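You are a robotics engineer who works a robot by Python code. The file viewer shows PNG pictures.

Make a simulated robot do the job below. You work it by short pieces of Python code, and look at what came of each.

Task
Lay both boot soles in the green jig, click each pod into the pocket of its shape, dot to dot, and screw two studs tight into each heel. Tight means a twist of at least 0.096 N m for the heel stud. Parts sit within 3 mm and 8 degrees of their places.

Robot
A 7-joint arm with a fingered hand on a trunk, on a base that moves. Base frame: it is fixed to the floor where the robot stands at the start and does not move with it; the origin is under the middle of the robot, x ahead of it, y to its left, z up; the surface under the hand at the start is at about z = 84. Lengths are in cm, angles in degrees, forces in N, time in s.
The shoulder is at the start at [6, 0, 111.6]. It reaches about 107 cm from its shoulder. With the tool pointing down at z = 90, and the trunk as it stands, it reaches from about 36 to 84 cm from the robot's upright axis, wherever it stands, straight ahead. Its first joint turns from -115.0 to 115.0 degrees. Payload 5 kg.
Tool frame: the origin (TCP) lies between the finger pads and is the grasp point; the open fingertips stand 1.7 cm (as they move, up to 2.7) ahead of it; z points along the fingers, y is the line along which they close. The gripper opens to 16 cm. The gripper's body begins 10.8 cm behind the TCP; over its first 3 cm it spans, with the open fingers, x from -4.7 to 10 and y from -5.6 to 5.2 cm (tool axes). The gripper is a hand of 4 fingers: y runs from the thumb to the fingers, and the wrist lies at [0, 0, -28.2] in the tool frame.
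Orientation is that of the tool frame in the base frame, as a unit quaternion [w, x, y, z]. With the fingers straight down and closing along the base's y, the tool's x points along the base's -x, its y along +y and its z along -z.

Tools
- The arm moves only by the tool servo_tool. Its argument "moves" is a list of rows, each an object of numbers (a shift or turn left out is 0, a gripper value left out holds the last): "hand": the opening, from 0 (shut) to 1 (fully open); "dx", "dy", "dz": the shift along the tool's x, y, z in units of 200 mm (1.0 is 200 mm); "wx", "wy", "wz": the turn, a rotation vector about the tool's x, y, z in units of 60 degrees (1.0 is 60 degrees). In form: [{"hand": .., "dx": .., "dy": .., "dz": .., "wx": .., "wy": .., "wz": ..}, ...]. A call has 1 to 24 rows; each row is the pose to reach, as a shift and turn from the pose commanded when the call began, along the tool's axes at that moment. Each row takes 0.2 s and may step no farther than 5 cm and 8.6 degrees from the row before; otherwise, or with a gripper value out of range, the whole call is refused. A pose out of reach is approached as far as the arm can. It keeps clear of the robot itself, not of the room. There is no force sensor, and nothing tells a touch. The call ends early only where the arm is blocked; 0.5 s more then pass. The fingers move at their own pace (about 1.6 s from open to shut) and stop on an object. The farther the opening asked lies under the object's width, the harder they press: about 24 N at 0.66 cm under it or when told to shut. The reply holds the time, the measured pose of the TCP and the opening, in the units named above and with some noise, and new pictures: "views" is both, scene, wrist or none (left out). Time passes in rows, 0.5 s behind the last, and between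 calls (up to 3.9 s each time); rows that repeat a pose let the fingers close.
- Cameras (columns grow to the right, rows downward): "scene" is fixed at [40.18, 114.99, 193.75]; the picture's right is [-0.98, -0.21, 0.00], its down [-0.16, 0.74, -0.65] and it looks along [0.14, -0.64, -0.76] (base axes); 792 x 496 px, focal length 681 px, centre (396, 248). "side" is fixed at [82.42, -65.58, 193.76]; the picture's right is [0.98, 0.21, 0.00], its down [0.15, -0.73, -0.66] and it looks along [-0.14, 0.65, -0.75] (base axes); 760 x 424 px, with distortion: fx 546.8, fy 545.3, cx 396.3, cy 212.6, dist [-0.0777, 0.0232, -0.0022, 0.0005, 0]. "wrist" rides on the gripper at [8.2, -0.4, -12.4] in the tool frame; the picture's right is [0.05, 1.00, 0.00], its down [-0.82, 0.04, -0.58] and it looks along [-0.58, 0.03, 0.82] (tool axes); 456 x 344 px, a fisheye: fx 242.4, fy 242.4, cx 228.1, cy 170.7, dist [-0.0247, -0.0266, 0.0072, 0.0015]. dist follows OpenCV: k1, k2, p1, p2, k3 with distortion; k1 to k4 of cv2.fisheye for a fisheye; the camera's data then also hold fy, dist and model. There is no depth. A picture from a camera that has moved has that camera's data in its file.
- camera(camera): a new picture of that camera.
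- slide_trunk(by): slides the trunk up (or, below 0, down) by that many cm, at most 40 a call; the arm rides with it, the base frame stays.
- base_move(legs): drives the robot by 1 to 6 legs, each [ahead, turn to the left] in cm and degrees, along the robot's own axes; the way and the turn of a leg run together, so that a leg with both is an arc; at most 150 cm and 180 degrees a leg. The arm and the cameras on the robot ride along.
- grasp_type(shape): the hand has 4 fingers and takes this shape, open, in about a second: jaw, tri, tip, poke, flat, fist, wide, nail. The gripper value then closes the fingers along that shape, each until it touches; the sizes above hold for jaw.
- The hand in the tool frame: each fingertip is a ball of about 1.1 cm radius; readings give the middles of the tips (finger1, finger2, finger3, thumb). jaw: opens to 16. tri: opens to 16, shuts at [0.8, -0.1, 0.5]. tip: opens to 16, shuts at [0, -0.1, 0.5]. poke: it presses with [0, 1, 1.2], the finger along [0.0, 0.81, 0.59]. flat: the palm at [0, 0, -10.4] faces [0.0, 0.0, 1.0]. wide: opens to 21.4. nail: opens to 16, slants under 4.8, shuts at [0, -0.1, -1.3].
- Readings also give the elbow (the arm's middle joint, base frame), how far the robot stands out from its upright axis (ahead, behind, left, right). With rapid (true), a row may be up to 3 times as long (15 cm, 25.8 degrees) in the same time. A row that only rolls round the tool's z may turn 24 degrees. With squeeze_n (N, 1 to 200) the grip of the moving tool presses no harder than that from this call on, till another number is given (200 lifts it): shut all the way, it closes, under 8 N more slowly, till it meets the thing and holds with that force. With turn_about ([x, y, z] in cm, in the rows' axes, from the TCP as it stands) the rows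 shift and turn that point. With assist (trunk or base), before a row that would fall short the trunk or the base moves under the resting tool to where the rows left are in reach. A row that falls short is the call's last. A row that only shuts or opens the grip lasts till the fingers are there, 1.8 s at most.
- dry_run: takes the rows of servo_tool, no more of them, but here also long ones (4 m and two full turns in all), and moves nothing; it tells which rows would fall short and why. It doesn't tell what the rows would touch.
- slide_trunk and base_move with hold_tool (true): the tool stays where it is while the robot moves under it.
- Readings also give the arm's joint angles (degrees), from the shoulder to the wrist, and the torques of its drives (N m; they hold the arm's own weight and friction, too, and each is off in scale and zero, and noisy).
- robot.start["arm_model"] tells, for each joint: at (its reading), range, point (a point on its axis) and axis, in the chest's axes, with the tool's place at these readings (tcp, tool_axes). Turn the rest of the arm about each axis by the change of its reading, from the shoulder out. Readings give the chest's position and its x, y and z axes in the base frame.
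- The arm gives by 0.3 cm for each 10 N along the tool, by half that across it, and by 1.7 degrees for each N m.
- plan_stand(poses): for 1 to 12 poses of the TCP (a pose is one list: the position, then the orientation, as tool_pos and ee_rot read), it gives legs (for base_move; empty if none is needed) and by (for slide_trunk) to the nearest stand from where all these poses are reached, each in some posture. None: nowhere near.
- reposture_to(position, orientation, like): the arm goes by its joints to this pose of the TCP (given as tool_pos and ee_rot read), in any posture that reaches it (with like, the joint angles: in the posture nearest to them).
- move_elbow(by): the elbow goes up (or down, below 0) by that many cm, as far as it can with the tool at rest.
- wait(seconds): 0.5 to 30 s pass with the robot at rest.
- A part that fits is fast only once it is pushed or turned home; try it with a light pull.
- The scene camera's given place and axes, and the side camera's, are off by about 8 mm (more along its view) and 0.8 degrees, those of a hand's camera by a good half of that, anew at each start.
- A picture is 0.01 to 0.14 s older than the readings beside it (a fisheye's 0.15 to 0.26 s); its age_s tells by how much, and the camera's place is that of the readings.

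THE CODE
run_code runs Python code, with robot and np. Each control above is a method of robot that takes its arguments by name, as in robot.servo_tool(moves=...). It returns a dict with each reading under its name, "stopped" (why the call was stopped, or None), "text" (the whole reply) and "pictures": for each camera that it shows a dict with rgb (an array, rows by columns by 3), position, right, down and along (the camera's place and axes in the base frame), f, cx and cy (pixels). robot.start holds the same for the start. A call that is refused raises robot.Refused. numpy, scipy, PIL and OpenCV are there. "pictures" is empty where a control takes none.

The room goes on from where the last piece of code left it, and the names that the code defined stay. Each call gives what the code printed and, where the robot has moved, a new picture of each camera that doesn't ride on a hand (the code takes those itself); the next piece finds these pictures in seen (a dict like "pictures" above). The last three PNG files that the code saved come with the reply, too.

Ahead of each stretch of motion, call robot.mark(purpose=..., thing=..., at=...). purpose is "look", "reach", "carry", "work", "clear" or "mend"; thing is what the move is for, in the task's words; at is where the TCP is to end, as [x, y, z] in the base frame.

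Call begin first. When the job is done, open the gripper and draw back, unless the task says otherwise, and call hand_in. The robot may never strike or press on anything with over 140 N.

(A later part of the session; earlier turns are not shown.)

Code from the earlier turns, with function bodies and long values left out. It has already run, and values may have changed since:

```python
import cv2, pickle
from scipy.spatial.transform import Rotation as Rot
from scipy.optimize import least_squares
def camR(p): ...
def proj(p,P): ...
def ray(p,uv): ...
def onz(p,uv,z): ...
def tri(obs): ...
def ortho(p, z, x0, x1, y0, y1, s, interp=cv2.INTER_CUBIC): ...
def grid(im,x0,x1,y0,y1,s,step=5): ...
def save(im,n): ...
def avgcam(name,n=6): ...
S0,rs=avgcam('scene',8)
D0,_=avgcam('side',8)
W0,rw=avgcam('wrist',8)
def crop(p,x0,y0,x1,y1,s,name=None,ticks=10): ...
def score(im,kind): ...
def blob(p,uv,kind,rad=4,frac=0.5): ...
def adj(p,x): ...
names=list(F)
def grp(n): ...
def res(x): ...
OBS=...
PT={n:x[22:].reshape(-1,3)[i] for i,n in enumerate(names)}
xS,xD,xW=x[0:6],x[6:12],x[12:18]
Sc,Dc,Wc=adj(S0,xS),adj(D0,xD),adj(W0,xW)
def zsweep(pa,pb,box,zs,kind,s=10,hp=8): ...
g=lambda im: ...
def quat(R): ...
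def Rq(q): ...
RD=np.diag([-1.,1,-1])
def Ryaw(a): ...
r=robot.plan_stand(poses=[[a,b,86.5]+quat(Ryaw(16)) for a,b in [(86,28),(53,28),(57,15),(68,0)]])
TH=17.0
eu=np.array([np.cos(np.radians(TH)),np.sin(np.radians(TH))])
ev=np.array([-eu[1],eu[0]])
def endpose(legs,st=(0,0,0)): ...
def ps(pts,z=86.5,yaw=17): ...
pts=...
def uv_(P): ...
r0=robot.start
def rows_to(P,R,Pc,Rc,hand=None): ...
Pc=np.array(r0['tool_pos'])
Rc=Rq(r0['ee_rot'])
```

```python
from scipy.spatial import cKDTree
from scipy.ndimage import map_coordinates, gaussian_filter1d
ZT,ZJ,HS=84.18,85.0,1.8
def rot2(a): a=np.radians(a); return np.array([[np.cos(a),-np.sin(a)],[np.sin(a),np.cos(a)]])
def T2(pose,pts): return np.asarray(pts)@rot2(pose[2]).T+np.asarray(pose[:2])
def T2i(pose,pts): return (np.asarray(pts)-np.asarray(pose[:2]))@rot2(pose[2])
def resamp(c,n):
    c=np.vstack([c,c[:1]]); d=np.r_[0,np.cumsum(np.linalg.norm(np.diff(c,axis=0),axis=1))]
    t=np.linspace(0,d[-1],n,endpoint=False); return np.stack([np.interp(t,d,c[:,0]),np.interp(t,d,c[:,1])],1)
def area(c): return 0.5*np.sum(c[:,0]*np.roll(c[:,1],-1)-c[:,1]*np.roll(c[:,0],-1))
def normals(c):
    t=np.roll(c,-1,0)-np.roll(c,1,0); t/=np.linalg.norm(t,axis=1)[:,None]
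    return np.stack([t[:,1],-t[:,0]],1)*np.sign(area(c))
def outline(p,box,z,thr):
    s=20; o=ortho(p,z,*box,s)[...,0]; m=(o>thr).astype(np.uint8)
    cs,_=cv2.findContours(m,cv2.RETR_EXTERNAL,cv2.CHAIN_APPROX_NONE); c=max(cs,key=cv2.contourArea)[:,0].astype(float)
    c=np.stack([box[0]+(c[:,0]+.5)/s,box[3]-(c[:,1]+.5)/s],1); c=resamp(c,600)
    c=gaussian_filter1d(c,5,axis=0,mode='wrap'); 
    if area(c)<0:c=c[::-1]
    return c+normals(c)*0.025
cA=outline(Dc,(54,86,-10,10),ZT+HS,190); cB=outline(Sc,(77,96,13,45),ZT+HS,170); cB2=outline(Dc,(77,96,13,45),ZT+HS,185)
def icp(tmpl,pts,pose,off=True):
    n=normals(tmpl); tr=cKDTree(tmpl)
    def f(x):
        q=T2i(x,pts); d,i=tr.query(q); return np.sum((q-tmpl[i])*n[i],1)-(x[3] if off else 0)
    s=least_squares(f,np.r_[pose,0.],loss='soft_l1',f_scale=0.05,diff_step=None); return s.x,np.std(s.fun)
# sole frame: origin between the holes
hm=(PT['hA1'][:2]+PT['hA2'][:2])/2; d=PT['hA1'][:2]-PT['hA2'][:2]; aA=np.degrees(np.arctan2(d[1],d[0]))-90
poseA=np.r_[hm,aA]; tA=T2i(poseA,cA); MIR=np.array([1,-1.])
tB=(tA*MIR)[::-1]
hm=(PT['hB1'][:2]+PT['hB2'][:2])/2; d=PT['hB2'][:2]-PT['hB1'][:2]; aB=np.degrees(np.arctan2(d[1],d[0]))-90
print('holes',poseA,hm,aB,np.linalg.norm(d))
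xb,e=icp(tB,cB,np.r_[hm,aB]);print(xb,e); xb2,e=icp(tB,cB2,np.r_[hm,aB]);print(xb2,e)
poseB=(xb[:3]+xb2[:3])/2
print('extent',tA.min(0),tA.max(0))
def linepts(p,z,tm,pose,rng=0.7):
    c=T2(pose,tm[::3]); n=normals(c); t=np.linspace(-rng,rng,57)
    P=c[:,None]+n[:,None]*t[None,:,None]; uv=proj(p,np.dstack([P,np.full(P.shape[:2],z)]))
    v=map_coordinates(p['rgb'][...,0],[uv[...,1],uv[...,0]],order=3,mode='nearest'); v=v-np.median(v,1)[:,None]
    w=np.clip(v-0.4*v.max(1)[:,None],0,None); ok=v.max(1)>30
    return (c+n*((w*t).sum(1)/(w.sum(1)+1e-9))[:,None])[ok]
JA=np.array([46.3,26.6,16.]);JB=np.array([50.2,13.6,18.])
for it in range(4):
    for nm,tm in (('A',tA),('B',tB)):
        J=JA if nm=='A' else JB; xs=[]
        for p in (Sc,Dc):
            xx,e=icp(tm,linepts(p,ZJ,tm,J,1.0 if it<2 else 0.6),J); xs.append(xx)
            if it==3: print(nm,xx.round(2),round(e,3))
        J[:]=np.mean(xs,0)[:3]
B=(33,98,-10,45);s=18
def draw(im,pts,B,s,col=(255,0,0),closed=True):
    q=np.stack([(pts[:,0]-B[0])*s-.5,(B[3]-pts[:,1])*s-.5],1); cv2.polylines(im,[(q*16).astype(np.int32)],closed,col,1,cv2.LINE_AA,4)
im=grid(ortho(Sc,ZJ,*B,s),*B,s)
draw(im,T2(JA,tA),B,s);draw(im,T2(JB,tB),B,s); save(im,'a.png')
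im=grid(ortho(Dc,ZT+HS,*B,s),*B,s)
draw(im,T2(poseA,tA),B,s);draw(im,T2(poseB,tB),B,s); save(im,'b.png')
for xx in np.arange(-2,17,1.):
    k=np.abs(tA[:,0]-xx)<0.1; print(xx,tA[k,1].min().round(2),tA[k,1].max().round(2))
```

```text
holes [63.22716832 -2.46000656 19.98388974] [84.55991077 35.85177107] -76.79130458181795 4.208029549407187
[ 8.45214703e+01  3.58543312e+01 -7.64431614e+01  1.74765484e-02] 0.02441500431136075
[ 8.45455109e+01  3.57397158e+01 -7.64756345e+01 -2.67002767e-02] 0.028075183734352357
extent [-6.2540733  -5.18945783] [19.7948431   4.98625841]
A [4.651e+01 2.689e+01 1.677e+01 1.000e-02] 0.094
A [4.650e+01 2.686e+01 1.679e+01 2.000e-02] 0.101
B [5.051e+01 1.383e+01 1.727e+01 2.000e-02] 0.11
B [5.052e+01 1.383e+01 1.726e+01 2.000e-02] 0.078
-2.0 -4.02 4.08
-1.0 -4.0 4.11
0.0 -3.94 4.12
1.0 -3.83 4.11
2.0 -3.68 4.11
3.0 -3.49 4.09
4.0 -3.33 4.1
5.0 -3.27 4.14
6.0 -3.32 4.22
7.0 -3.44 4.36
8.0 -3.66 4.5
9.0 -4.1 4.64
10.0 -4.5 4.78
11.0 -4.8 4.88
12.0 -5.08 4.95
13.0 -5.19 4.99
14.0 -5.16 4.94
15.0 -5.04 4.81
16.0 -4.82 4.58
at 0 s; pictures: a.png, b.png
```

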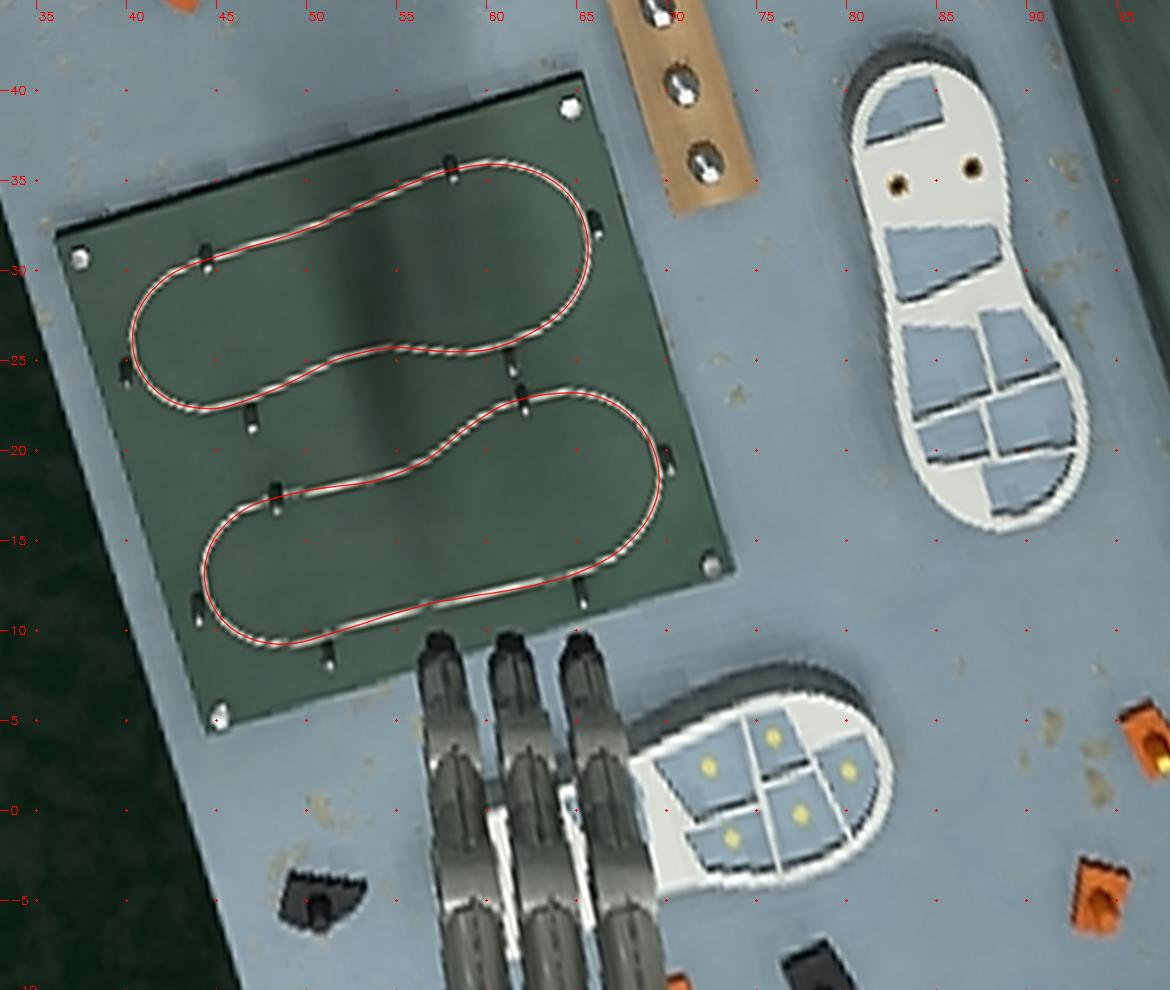

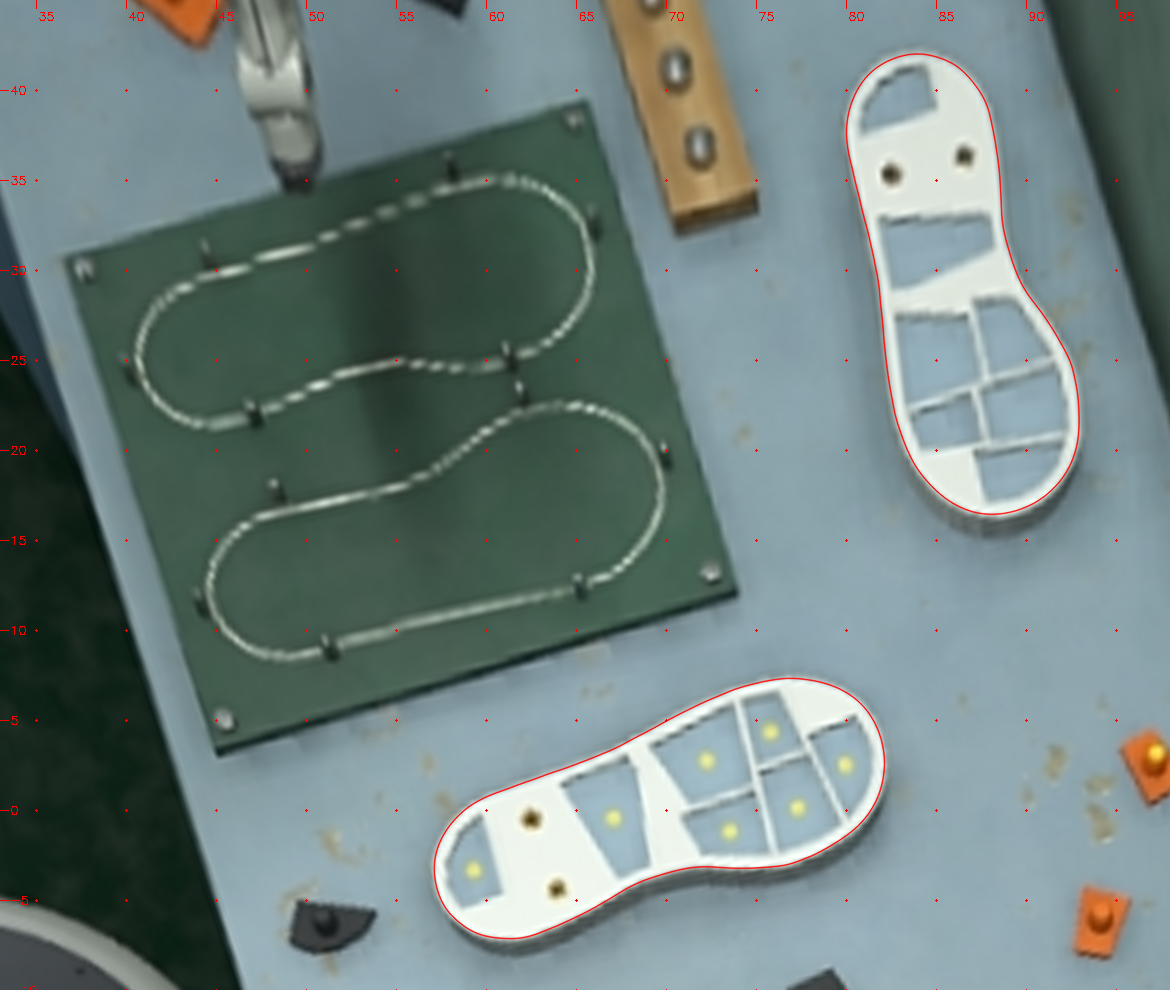

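```python
CM={'P':np.array([56.68,23.15,110.39]),'yaw':0.0,'hand':1.0}
LOG=[];VIEWS=[]
def yawof(R): return np.degrees(np.arctan2(-R[0,1],R[1,1]))
def tilt(R): return np.degrees(np.arcsin(R[:2,2]))
def wrap(a): return (a+180)%360-180
def mkpath(way,v=4.4,w=8.0,ease=True,round_=3):
    pts=np.array([np.r_[CM['P'],CM['yaw']]]+[list(q) for q in way],float)
    for it in range(round_ if len(pts)>2 else 0):
        o=[pts[0]]
        for i in range(len(pts)-1):
            a,b=pts[i],pts[i+1]
            if i>0:o.append(.75*a+.25*b)
            if i<len(pts)-2:o.append(.25*a+.75*b)
        o.append(pts[-1]);pts=np.array(o)
    d=np.diff(pts,axis=0); L=np.r_[0,np.cumsum(np.maximum(np.linalg.norm(d[:,:3],axis=1)/v,np.abs(d[:,3])/w)+1e-9)]
    if ease and L[-1]>1:
        n=int(np.ceil(L[-1]+1.6))
        while True:
            st=np.ones(n); st[0]=.5; st[-1]=.3
            if n>3: st[-2]=.7
            st*=L[-1]/st.sum()
            if st.max()<=1.0: break
            n+=1
    else: n=max(1,int(np.ceil(L[-1]))); st=np.full(n,L[-1]/n)
    t=np.cumsum(st); return np.stack([np.interp(t,L,pts[:,k]) for k in range(4)],1)
def mkrows(path,hands):
    Rc=Ryaw(CM['yaw']); rows=[]
    for q,h in zip(path,hands):
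        d=Rc.T@(q[:3]-CM['P'])/20
        rows.append(dict(dx=float(d[0]),dy=float(d[1]),dz=float(d[2]),wz=float(-(q[3]-CM['yaw'])/60),hand=float(h)))
    return rows
def report(r):
    R=Rq(r['ee_rot'])
    print('t',r['time'],'cmd',CM['P'].round(2),round(CM['yaw'],1),'meas-cmd',(np.array(r['tool_pos'])-CM['P']).round(2),round(wrap(yawof(R)-CM['yaw']),2),'tilt',tilt(R).round(2),'grip',r['grip_width'],'J',r['joint angles'],'STOP '+str(r['stopped']) if r['stopped'] else '')
def run(path,hand=None,squeeze=None,views='none',quiet=False,**kw):
    global last
    path=np.array(path,float)
    hands=np.full(len(path),CM['hand']) if hand is None else np.broadcast_to(np.array(hand,float),(len(path),))
    nch=int(np.ceil(len(path)/24)); 
    for ch in np.array_split(np.arange(len(path)),nch):
        k=dict(kw)
        if squeeze is not None:k['squeeze_n']=squeeze
        r=robot.servo_tool(moves=mkrows(path[ch],hands[ch]),views=views,**k)
        CM['P']=path[ch[-1],:3].copy();CM['yaw']=float(path[ch[-1],3]);CM['hand']=float(hands[ch[-1]]); last=r
        LOG.append((CM['P'].copy(),CM['yaw'],{k:v for k,v in r.items() if k!='pictures'}))
        if not quiet or r['stopped']: report(r)
        if r['stopped'] or 'short' in r['text']: print(r['text']); raise RuntimeError('stopped')
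    return r
def go(*way,hand=None,v=4.4,w=8.0,**kw): return run(mkpath(way,v,w),hand,**kw)
def here(): return np.r_[CM['P'],CM['yaw']]
def dry(*way):
    p=mkpath(way); p=p[np.unique(np.linspace(0,len(p)-1,min(len(p),24)).round().astype(int))]
    return robot.dry_run(moves=mkrows(p,[CM['hand']]*len(p)))['text']
def wrist(n=3,tag=''):
    p,_=avgcam('wrist',n); p['cmd']=here(); p['tag']=tag; p['read']=LOG[-1][2] if LOG else None; VIEWS.append(p); return p
W0['cmd']=here();W0['tag']='start';VIEWS.append(W0)
GA=T2(poseA,[5.5,0.45]); print(GA)
robot.mark(purpose='reach',thing='dotted boot sole',at=[GA[0],GA[1],87.2])
r=go((GA[0]-1,GA[1]+3,101,poseA[2]-2),(GA[0],GA[1],94,poseA[2]),hand=0.63)
print(r['text'])
W1=wrist(tag='overA')
print(W1['position'],camR(W1)@Ryaw(CM['yaw']),(W1['position']-CM['P'])@Ryaw(CM['yaw']),(W1['position']-np.array(r['tool_pos']))@Rq(r['ee_rot']))
crop(W1,0,0,456,344,3,'a.png',ticks=20)
```

```text
[68.24221629 -0.15744412]
t 2.3 cmd [68.24 -0.16 94.  ] 20.0 meas-cmd [ 0.06 -0.26  0.3 ] 0.05 tilt [0.09 0.13] grip 9.9 J [10.3, 38.4, 14.6, 84.2, -29.5, 68.9, -122.2] 
time: 2.3
tool_pos: [68.3, -0.42, 94.3]
ee_rot: [0.001, -0.174, 0.985, 0.001]
grip_width: 9.9
shape: jaw
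fingertips: [[3.05, 5.99, 0.73], [0.02, 6.0, 0.65], [-3.03, 5.95, 0.69], [-0.09, -6.35, 0.4]]
joint angles: [10.3, 38.4, 14.6, 84.2, -29.5, 68.9, -122.2]
joint torques: [1.72, -31.66, 3.53, -10.0, 0.27, 0.06, 0.16]
elbow: [32.6, -3.78, 139.73]
joints allow a turn about the tool's z of: [360.0, -60.0]
trunk travel left (down, up): [-72.5, 26.5]
robot x, y, heading: [0.07, -0.05, -0.0]
stands out: [73.7, 30.2, 34.5, 34.5]
chest position: [-0.01, -0.01, 111.51]
chest axes: [[1.0, 0.0, 0.0], [0.0, 1.0, -0.0001], [0.0, 0.0001, 1.0]]
[ 60.57  -3.53 106.54] [[ 0.05313399  0.99858426  0.00250193]
 [-0.81563646  0.04484468 -0.57682417]
 [-0.57611973  0.02860831  0.8168645 ]] [  8.36285348  -0.54746482 -12.54      ] [  8.29929848  -0.25355571 -12.25968818]
at 2 s; pictures: scene, side, a.png
```

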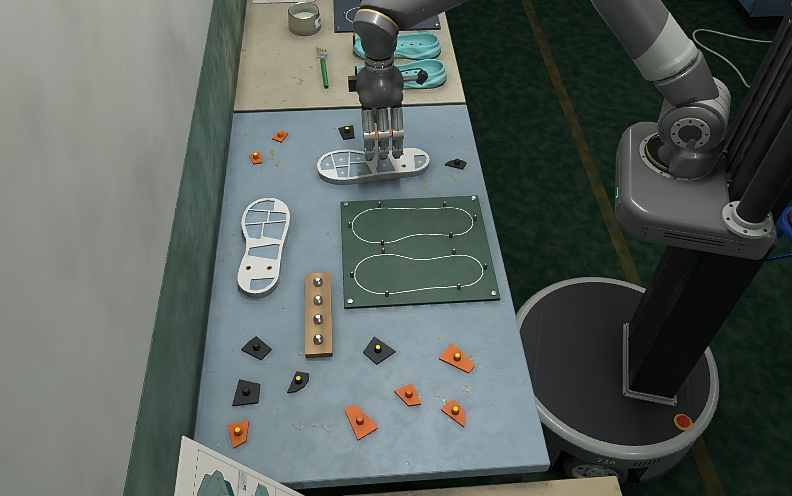

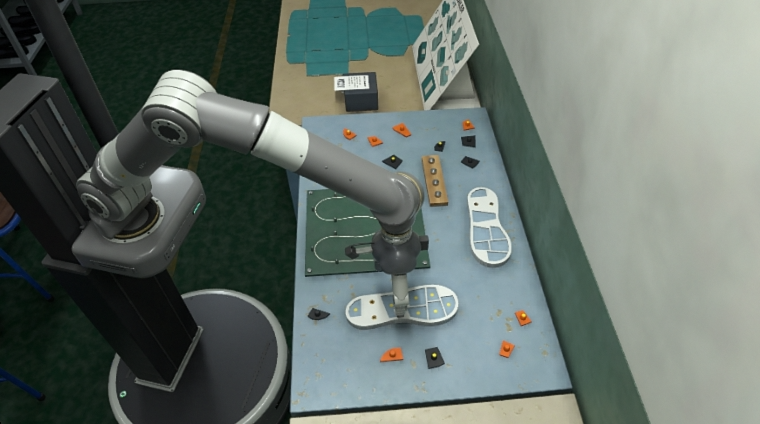

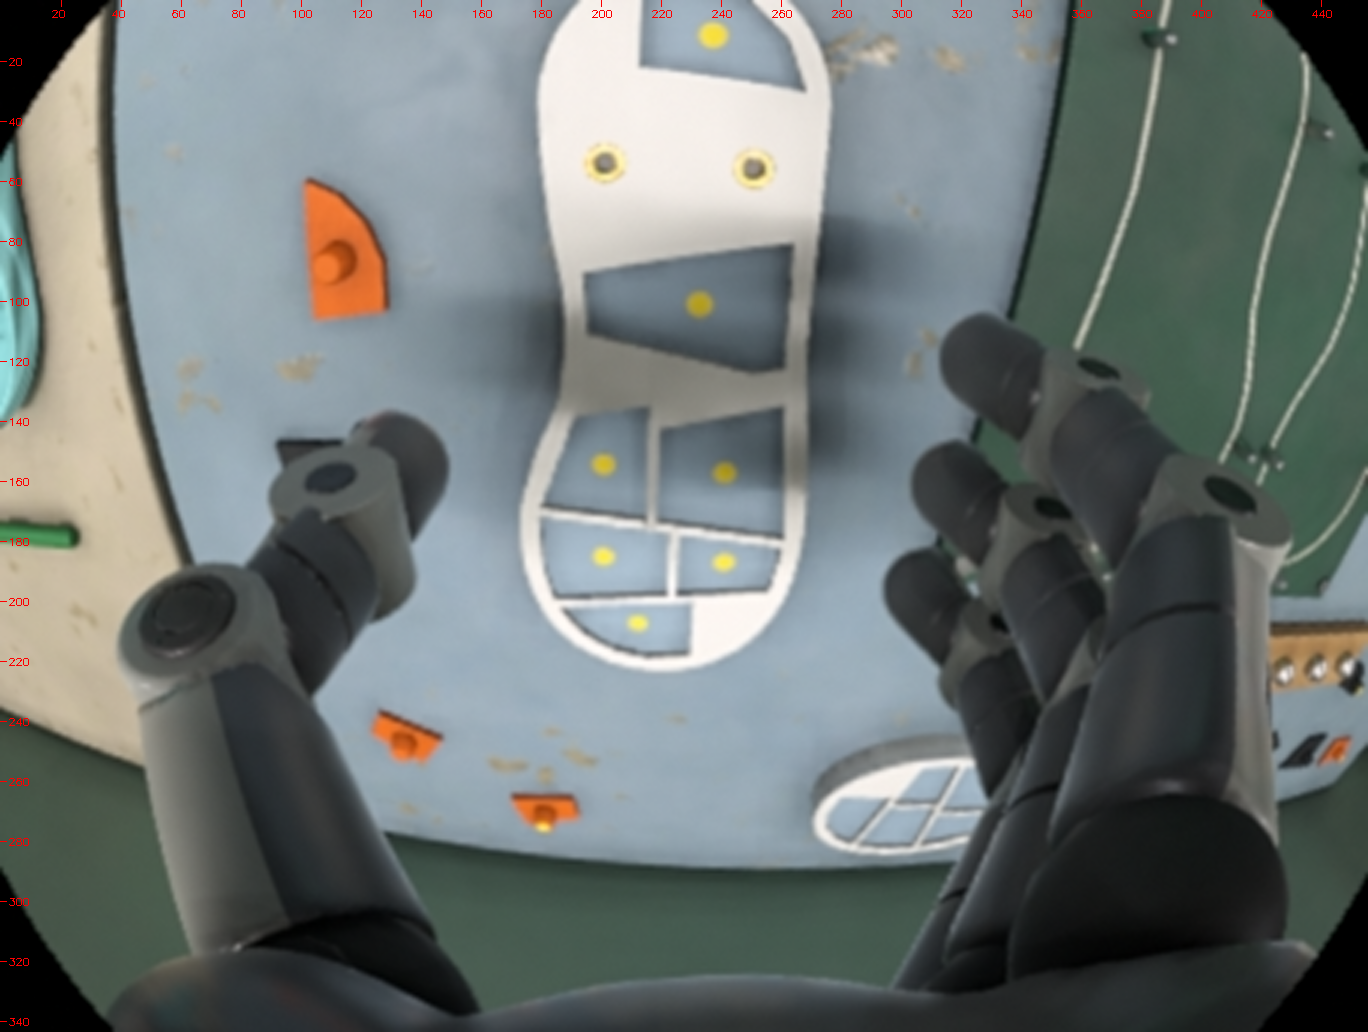

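```python
def det(p,P,kind,rad=0.85,frac=0.5,s=25,mincon=25):
    P=np.array(P,float)
    uv=proj(p,P); H,Wd=p['rgb'].shape[:2]
    if not(6<uv[0]<Wd-7 and 6<uv[1]<H-7): return None
    if p.get('model')=='fisheye' and (np.hypot(uv[0]-228,uv[1]-171)>235 or (P-p['position'])@p['along']<0): return None
    for it in range(3):
        b=(P[0]-1.2,P[0]+1.2001,P[1]-1.2,P[1]+1.2001); o=score(ortho(p,P[2],*b,s),kind)
        X,Y=np.meshgrid(b[0]+(np.arange(o.shape[1])+.5)/s,b[3]-(np.arange(o.shape[0])+.5)/s); d=np.hypot(X-P[0],Y-P[1])
        ring=o[(d>rad-0.08)&(d<rad+0.08)]; bg=np.median(ring); pk=o[d<rad*0.5].max()
        if pk-bg<mincon: return None
        m=((o>bg+frac*(pk-bg))&(d<rad+0.1)).astype(np.uint8)
        n,l=cv2.connectedComponents(m); m=l==l.flat[np.argmax(np.where(d<rad*0.5,o,-1e9))]
        P[0],P[1]=X[m].mean(),Y[m].mean()
    if d[m].max()>rad: return None
    return proj(p,P),np.sqrt(m.sum()/np.pi)/s,P
KIND={'a':'yel','h':'dark','p':'top','j':'bright'}
def detall(p,names,show=True):
    q=adj(p,xW) if p.get('model')=='fisheye' else p; o={}
    for n in names:
        r=det(q,PT[n],KIND[n[0]],rad={'h':0.6,'j':0.95,'a':0.85,'p':0.8}[n[0]])
        if r is not None:
            o[n]=r[0]
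            if show: print(n,r[0].round(1),'r',round(r[1],2),(r[2]-PT[n]).round(2)[:2])
    return o
W1['obs']=detall(W1,names)
def overlay_tips(p,tips,P,R,s=3,x0=0,y0=0,im=None):
    q=adj(p,xW)
    if im is None: im=crop(p,0,0,456,344,s,ticks=20)
    for t in tips:
        c=P+R@np.array(t); d=c-q['position']; D=np.linalg.norm(d); d/=D; a=np.cross(d,[0,0,1]);a/=np.linalg.norm(a);b=np.cross(d,a)
        th=np.linspace(0,2*np.pi,40); k=1.1/np.sqrt(1-(1.1/D)**2); uv=proj(q,c+k*(np.outer(np.cos(th),a)+np.outer(np.sin(th),b)))
        cv2.polylines(im,[((((uv-[x0,y0])+.5)*s-.5)*16).astype(np.int32)],True,(0,255,0),1,cv2.LINE_AA,4)
    return im
def toolpose(p):
    # tool pose that the reported camera pose stands for
    R=camR(p).T@MR; return np.asarray(p['position'])-R@MP,R
MR=camR(W0)@Rq(robot.start['ee_rot']); MP=np.array([8.2,-0.4,-12.4]); print(MR, camR(W1)@Rq(r['ee_rot']))
save(overlay_tips(W1,r['fingertips'],*toolpose(W1)),'a.png')
save(overlay_tips(W0,robot.start['fingertips'],*toolpose(W0)),'b.png')
print(toolpose(W1)[0],toolpose(W0)[0])
```

```text
aH [237.3  11.3] r 0.36 [ 0.06 -0.01]
aM [232.7 101. ] r 0.36 [-0.03 -0.04]
a1 [241.1 157.2] r 0.35 [-0.05 -0.05]
a2 [200.8 154.4] r 0.35 [-0.04 -0.01]
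a3 [240.9 187. ] r 0.36 [-0.07 -0.06]
a4 [200.8 185.1] r 0.35 [-0.08 -0.  ]
aT [212.2 207.2] r 0.36 [-0.05 -0.04]
hA1 [251.   56.1] r 0.31 [ 0.   -0.02]
hA2 [201.   54.1] r 0.31 [ 0.03 -0.01]
p6 [180.7 275.1] r 0.45 [0.06 0.03]
j3 [321.2 188.5] r 0.46 [ 0.07 -0.01]
[[ 5.23213444e-02  9.98630286e-01  1.69332689e-04]
 [-8.16820667e-01  4.28933232e-02 -5.75294847e-01]
 [-5.74514121e-01  2.99618854e-02  8.17946092e-01]] [[ 0.05223558  0.99862678  0.00399988]
 [-0.81701094  0.04503826 -0.57486057]
 [-0.57425131  0.02676023  0.8182416 ]]
[68.16963878 -0.3630284  94.15550238] [ 56.64478358  23.11       110.43642478]
at 2 s; pictures: a.png, b.png
```

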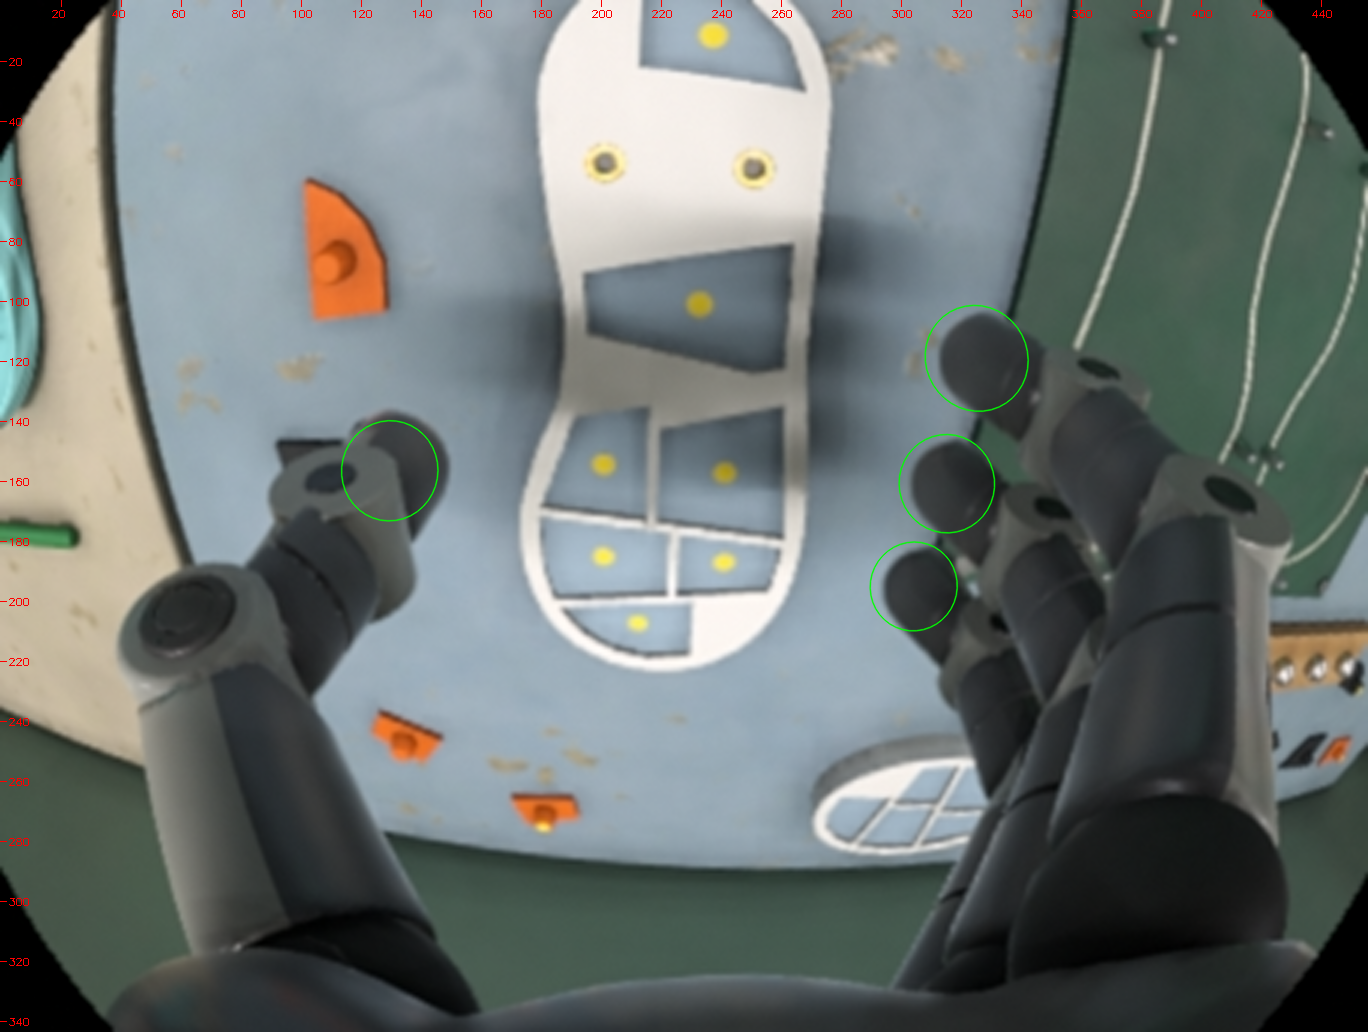

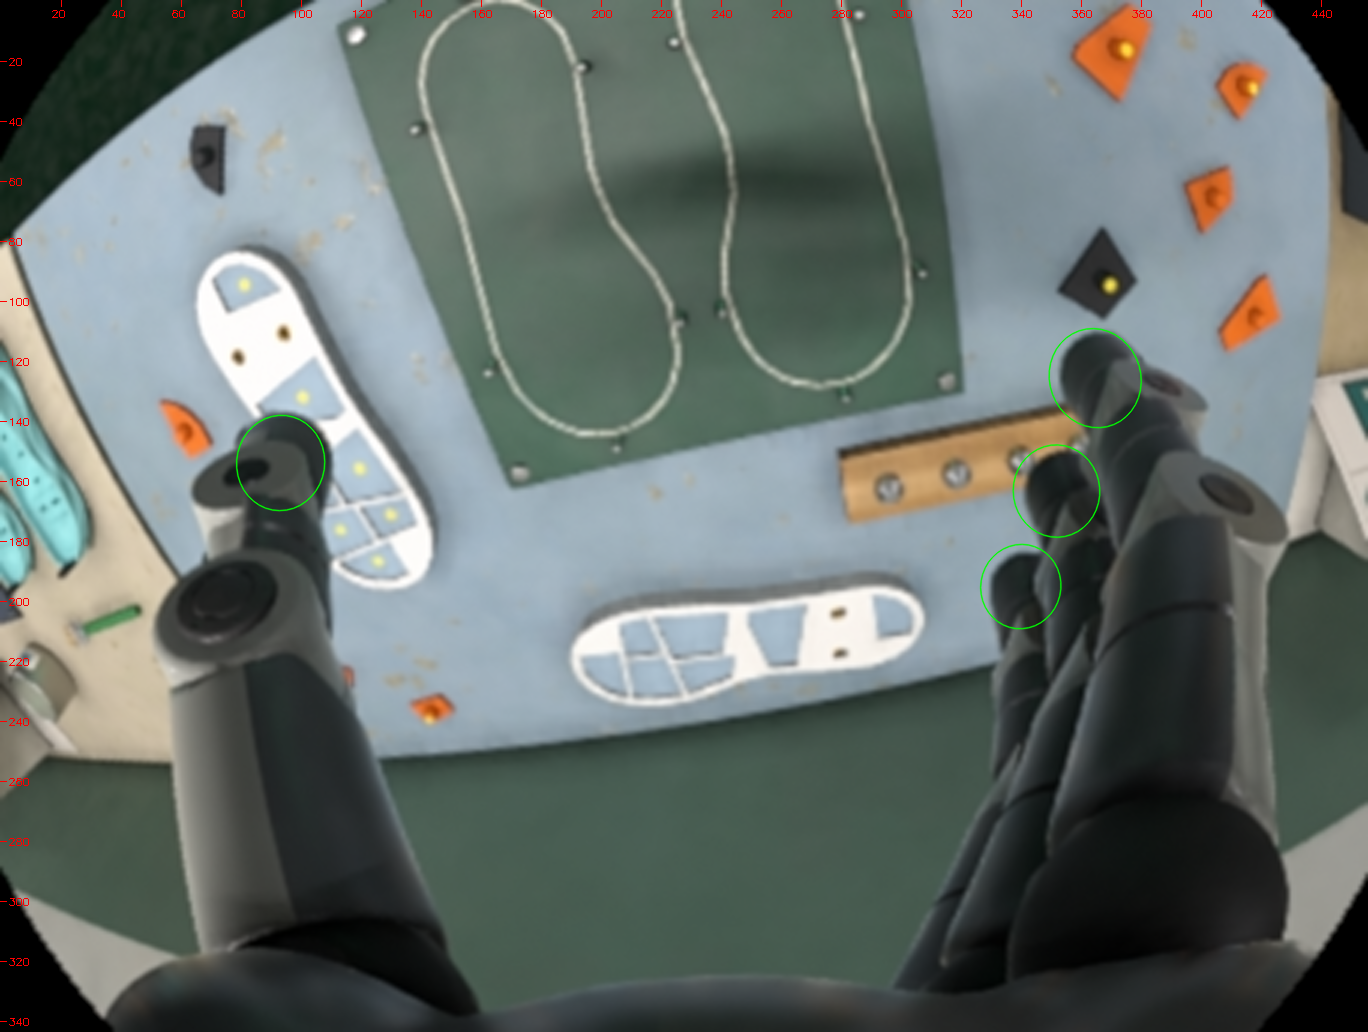

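```python
r=go((GA[0],GA[1]+0.1,86.0,poseA[2]))
W2=wrist(tag='atA'); print(toolpose(W2)[0]); W2['tips']=r['fingertips']; W1['tips']=LOG[0][2]['fingertips']; W0['tips']=robot.start['fingertips']
crop(W2,0,0,456,344,3,'a.png',ticks=20)
r=run([here()],hand=0.38,squeeze=18); print(r['fingertips'])
W3=wrist(tag='gripA'); print(toolpose(W3)[0])
crop(W3,0,0,456,344,3,'b.png',ticks=20)
W2['obs']=detall(W2,names[:9]); print(); W3['obs']=detall(W3,names[:9])
```

```text
t 3.5 cmd [ 6.824e+01 -6.000e-02  8.600e+01] 20.0 meas-cmd [ 0.04  0.23 -0.02] 0.05 tilt [0.11 0.02] grip 9.9 J [9.4, 44.8, 14.0, 86.4, -28.6, 58.9, -116.9] 
[68.22132279  0.21899254 86.07348214]
t 4.8 cmd [ 6.824e+01 -6.000e-02  8.600e+01] 20.0 meas-cmd [-0.02  0.24  0.07] 0.16 tilt [0.11 0.02] grip 7.04 J [9.4, 44.7, 14.0, 86.4, -28.6, 58.8, -116.9] 
[[3.04, 4.29, 0.59], [0.11, 4.27, 0.61], [-3.04, 4.44, 0.6], [-0.02, -5.04, 0.42]]
[68.20308431  0.23721198 86.12539114]
aM [227.6 138.7] r 0.36 [-0.1   0.01]
a1 [239.8 210.6] r 0.35 [-0.17 -0.03]
a2 [184.9 206.7] r 0.35 [-0.19  0.03]
a3 [239.3 242.1] r 0.35 [-0.23 -0.08]
a4 [187.8 239.6] r 0.36 [-0.28  0.03]
aT [203.7 261.2] r 0.37 [-0.29 -0.04]
hA1 [256.2  70.9] r 0.34 [-0.05  0.03]
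hA2 [176.5  68.7] r 0.33 [-0.03  0.07]

aM [230.4 140.7] r 0.37 [-0.04  0.25]
a1 [240.  212.5] r 0.36 [0.05 0.11]
a2 [185.  207.8] r 0.36 [-0.04  0.1 ]
a3 [238.5 243.9] r 0.37 [0.08 0.02]
a4 [186.6 240.6] r 0.36 [-0.03  0.01]
aT [202.  262.2] r 0.37 [ 0.05 -0.08]
hA1 [261.7  74.3] r 0.37 [-0.01  0.4 ]
hA2 [181.2  68.7] r 0.34 [-0.12  0.31]
at 5 s; pictures: scene, side, a.png, b.png
```

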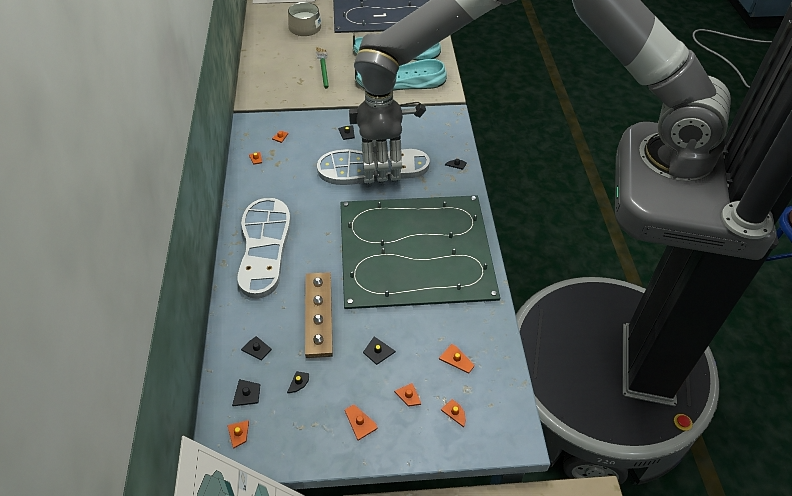

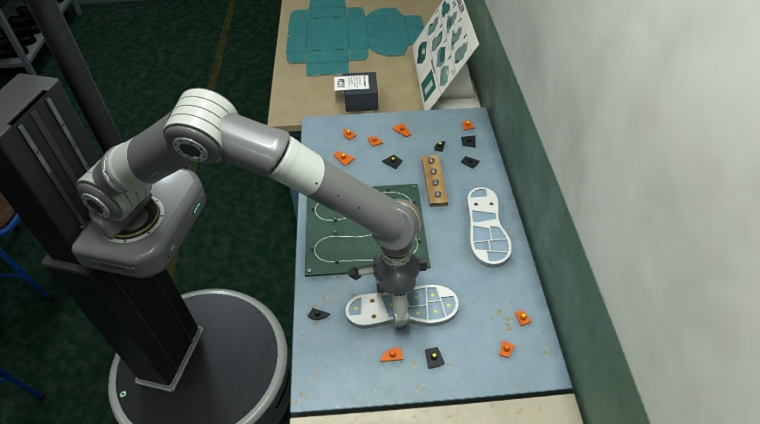

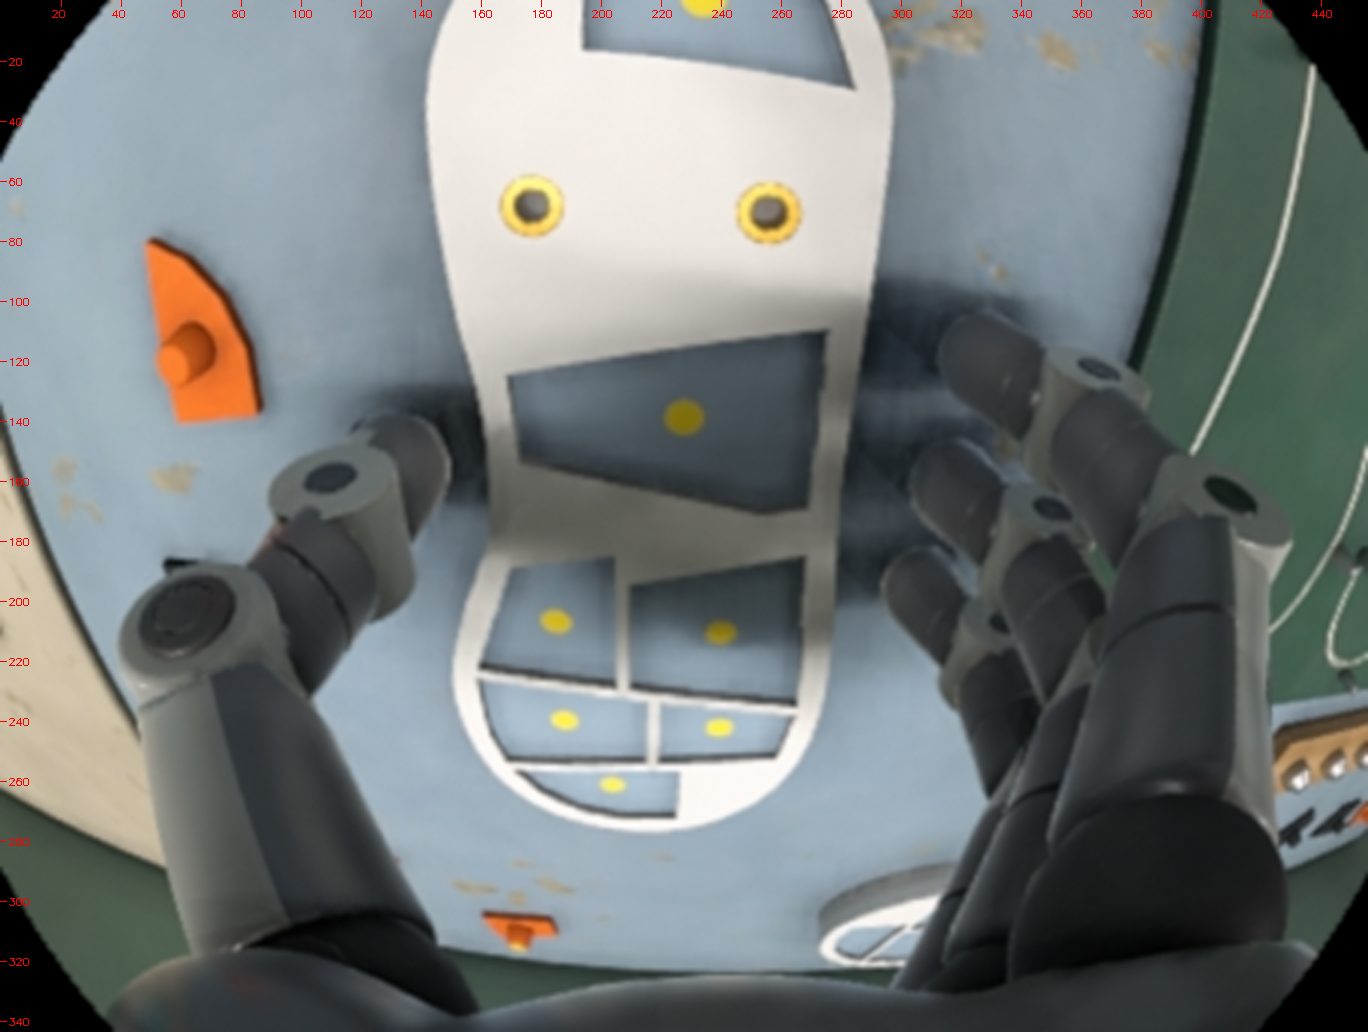

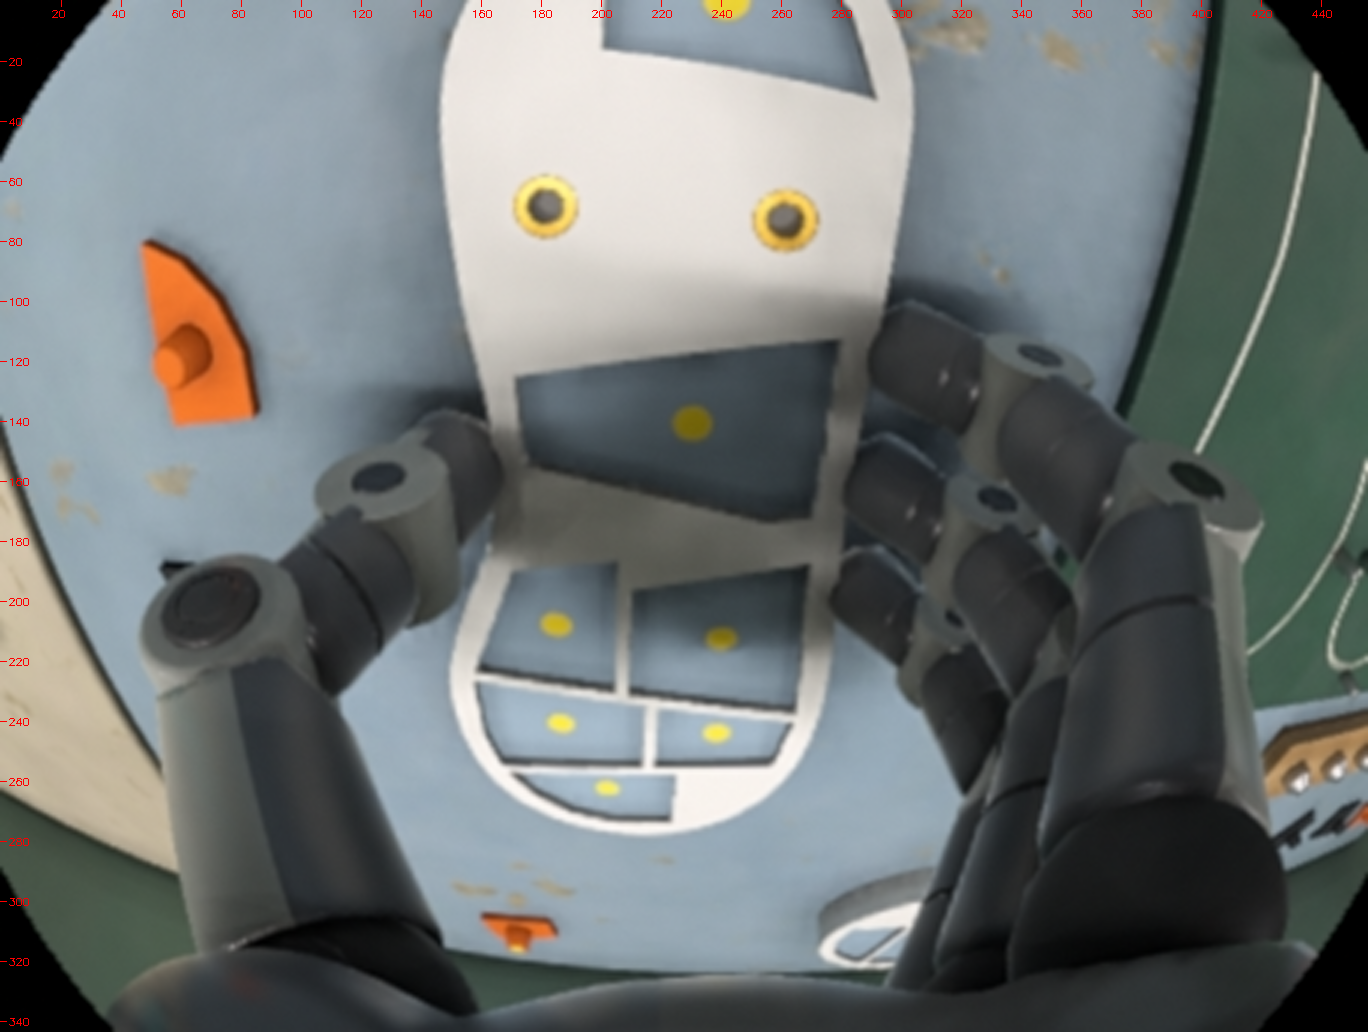

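```python
np.set_printoptions(suppress=True,linewidth=200)
def det_ring(p,P,s=30):
    P=np.array(P,float); uv=proj(p,P)
    if not(12<uv[0]<444 and 12<uv[1]<332): return None
    for it in range(2):
        b=(P[0]-1.2,P[0]+1.2001,P[1]-1.2,P[1]+1.2001); im=ortho(p,P[2],*b,s); o=im[...,2]
        X,Y=np.meshgrid(b[0]+(np.arange(o.shape[1])+.5)/s,b[3]-(np.arange(o.shape[0])+.5)/s); d=np.hypot(X-P[0],Y-P[1])
        bg=np.median(o[(d>0.8)&(d<0.95)]); lo=np.median(o[(d>0.38)&(d<0.5)])
        if bg-lo<30: return None
        m=((o<(bg+lo)/2)&(d<0.95)).astype(np.uint8); cs,_=cv2.findContours(m,cv2.RETR_EXTERNAL,cv2.CHAIN_APPROX_NONE)
        c=cv2.convexHull(max(cs,key=cv2.contourArea)); M=cv2.moments(c); P[0]=b[0]+(M['m10']/M['m00']+.5)/s; P[1]=b[3]-(M['m01']/M['m00']+.5)/s
    return proj(p,P),np.sqrt(M['m00']/np.pi)/s,P
for v in (W1,W2,W3):
    for n in ('hA1','hA2'):
        q=det_ring(adj(v,xW),PT[n]); print(v['tag'],n,q[0].round(2),round(q[1],2),v['obs'][n].round(2)); v['obs'][n]=q[0]
W1['obs'].pop('j3',None)
W0['obs']={n:q for c,n,q in OBS if c=='W0'}
FIX=[('S',n,q) for c,n,q in OBS if c=='S']+[('D',n,q) for c,n,q in OBS if c=='D']
BAV=[W0,W1,W2]
def bundle(verbose=True):
    global xS,xD,xW,Sc,Dc,ZG
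    nm=list(PT); ix={n:i for i,n in enumerate(nm)}; nv=len(BAV); gs=sorted(set(n[0] for n in nm)); ng=len(gs)
    sets=[]
    for c in 'SD':
        o=[(n,q) for cc,n,q in FIX if cc==c]; sets.append(([ix[n] for n,q in o],np.array([q for n,q in o]),np.array([0.4 if n[0]=='j' else 0.2 for n,q in o])))
    for v in BAV:
        o=list(v['obs'].items()); sets.append(([ix[n] for n,q in o],np.array([q for n,q in o]),np.array([0.8 if n[0]=='j' else 0.3 for n,q in o])))
    gi=np.array([gs.index(n[0]) for n in nm]); o0=18+6*nv
    def cams_(x):
        cs=[adj(S0,x[0:6]),adj(D0,x[6:12])]
        for i,v in enumerate(BAV): cs.append(adj(adj(v,x[12:18]),x[18+6*i:24+6*i]))
        return cs
    def f(x):
        P=x[o0+ng:].reshape(-1,3); r=[]
        for c,(ii,q,sg) in zip(cams_(x),sets): r.append(((proj(c,P[ii])-q)/sg[:,None]).ravel())
        r+=[x[0:12]/np.tile([.6,.6,1,.6,.6,.6],2),x[12:18]/.35,x[18:o0]/np.tile([.04,.04,.04,.08,.08,.08],nv),(P[:,2]-x[o0:o0+ng][gi])/0.02]
        return np.concatenate(r)
    P=np.array([PT[n] for n in nm]); x0=np.r_[xS,xD,xW,np.zeros(6*nv),[P[gi==k,2].mean() for k in range(ng)],P.ravel()]
    s=least_squares(f,x0,loss='soft_l1',f_scale=2); x=s.x
    xS,xD,xW=x[0:6],x[6:12],x[12:18]; Sc,Dc=adj(S0,xS),adj(D0,xD); ZG=dict(zip(gs,x[o0:o0+ng]))
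    for n in nm: PT[n]=x[o0+ng:].reshape(-1,3)[ix[n]]
    if verbose:
        sd=np.sqrt(np.diag(np.linalg.inv(s.jac.T@s.jac)))
        print(x[:18].reshape(3,6).round(2),'\nsd',sd[12:18].round(2),{k:round(v,2) for k,v in ZG.items()},sd[o0].round(2))
        for i,(c,(ii,q,sg)) in enumerate(zip(cams_(x),sets)):
            print(i,'rms px',np.sqrt(np.mean((proj(c,x[o0+ng:].reshape(-1,3)[ii])-q)**2)).round(2),x[6+6*i:12+6*i].round(2) if i>1 else '')
bundle()
for n in names: print(n,PT[n].round(2))
```

```text
overA hA1 [250.99  55.98] 0.61 [251.03  56.07]
overA hA2 [201.11  54.14] 0.6 [201.02  54.15]
atA hA1 [256.04  70.83] 0.56 [256.25  70.91]
atA hA2 [176.66  68.62] 0.57 [176.55  68.73]
gripA hA1 [261.69  73.35] 0.57 [261.73  74.35]
gripA hA2 [181.29  68.67] 0.58 [181.22  68.67]
[[ 0.36  0.18  0.08  0.21 -0.44  0.62]
 [-0.41  0.15 -1.2   0.07  0.07  0.21]
 [ 0.06  0.01  0.02 -0.15 -0.12 -0.19]] 
sd [0.24 0.27 0.28 0.11 0.14 0.17] {'a': np.float64(85.35), 'h': np.float64(85.73), 'j': np.float64(85.05), 'p': np.float64(85.58)} 0.32
0 rms px 0.07 
1 rms px 0.1 
2 rms px 0.11 [ 0.01 -0.01  0.01 -0.01 -0.02  0.01]
3 rms px 0.08 [ 0.01  0.    0.01 -0.03 -0.01 -0.04]
4 rms px 0.06 [-0.02  0.01 -0.02  0.03  0.02  0.01]
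aH [59.14 -3.19 85.35]
aM [66.93 -0.26 85.35]
a1 [72.16  2.94 85.35]
a2 [73.43 -1.01 85.35]
a3 [75.73  4.56 85.34]
a4 [77.24  0.31 85.34]
aT [79.91  2.69 85.34]
hA1 [62.38 -0.55 85.73]
hA2 [63.84 -4.49 85.73]
hB1 [82.49 35.46 85.73]
hB2 [86.6  36.43 85.73]
p1 [40.55 57.83 85.58]
p2 [41.97 47.08 85.58]
p3 [56.68 48.68 85.58]
p4 [69.04 58.23 85.59]
p5 [76.02 69.96 85.58]
p6 [97.31  3.29 85.58]
p7 [ 78.83 -10.86  85.58]
j1 [37.21 30.88 85.04]
j2 [64.57 39.3  85.05]
j3 [72.35 13.78 85.04]
j4 [45.05  5.43 85.05]
at 5 s; pictures: none, as the robot has not moved
```

```python
def fit_tip(p,uvc,rpx,a0,a1,show=None):
    g=p['rgb'].mean(2); pts=[]
    for a in np.radians(np.linspace(a0,a1,25)):
        t=np.linspace(rpx-5,rpx+5,81); u=uvc[0]+t*np.cos(a); v=uvc[1]+t*np.sin(a)
        s=gaussian_filter1d(map_coordinates(g,[v,u],order=3),4); d=np.gradient(s); i=np.argmax(d); pts.append((u[i],v[i]))
    pts=np.array(pts); D=ray(p,pts); c0=ray(p,np.array(uvc,float))
    def f(x):
        c=ray(p,x[:2]); return (np.arccos(D@c)-x[2])*242
    s=least_squares(f,[uvc[0],uvc[1],rpx/242],loss='soft_l1',f_scale=0.3)
    return s.x,np.std(s.fun),pts
specs=[(W1,0,(328,119),15,120,290),(W1,1,(318,160),14,120,290),(W1,2,(307,196),13,120,290),(W1,3,(132,154),17,-110,50),
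       (W0,0,(366,125),14,120,290),(W0,1,(354,163),13,130,260),(W0,2,(342,196),12,130,280),(W0,3,(94,153),16,-110,40)]
TIP=[]
ims={id(W1):crop(W1,80,90,400,230,4),id(W0):crop(W0,80,90,400,230,4)}
for p,i,c,rp,a0,a1 in specs:
    xx,e,pts=fit_tip(p,c,rp,a0,a1); P,R=toolpose(p); t=np.array(p['tips'][i]); q=adj(p,xW); C=P+R@t
    print(p['tag'],i,xx[:2].round(1),'model',proj(q,C).round(1),'radius',round(np.sin(xx[2])*np.linalg.norm(C-q['position']),2),'e',round(e,2))
    TIP.append((p,i,xx,pts))
    for u,v in pts: cv2.circle(ims[id(p)],(int((u-80+.5)*4),int((v-90+.5)*4)),1,(0,255,0),-1)
save(np.vstack(list(ims.values())),'a.png')
```

```text
overA 0 [328.2 120.2] model [325.2 121.2] radius 1.0 e 0.22
overA 1 [317.8 161.7] model [315.2 162.7] radius 1.01 e 0.3
overA 2 [307.7 196.3] model [304.2 196.6] radius 1.04 e 0.3
overA 3 [130.3 156.5] model [130.1 158.6] radius 1.28 e 0.22
start 0 [367.7 126.2] model [364.6 127.6] radius 1.07 e 0.64
start 1 [354.9 164.4] model [351.6 165. ] radius 1.06 e 0.21
start 2 [342.3 197.3] model [339.7 196.5] radius 1.08 e 0.43
start 3 [ 93.1 155.7] model [ 93.7 156. ] radius 1.3 e 0.19
at 5 s; pictures: a.png
```

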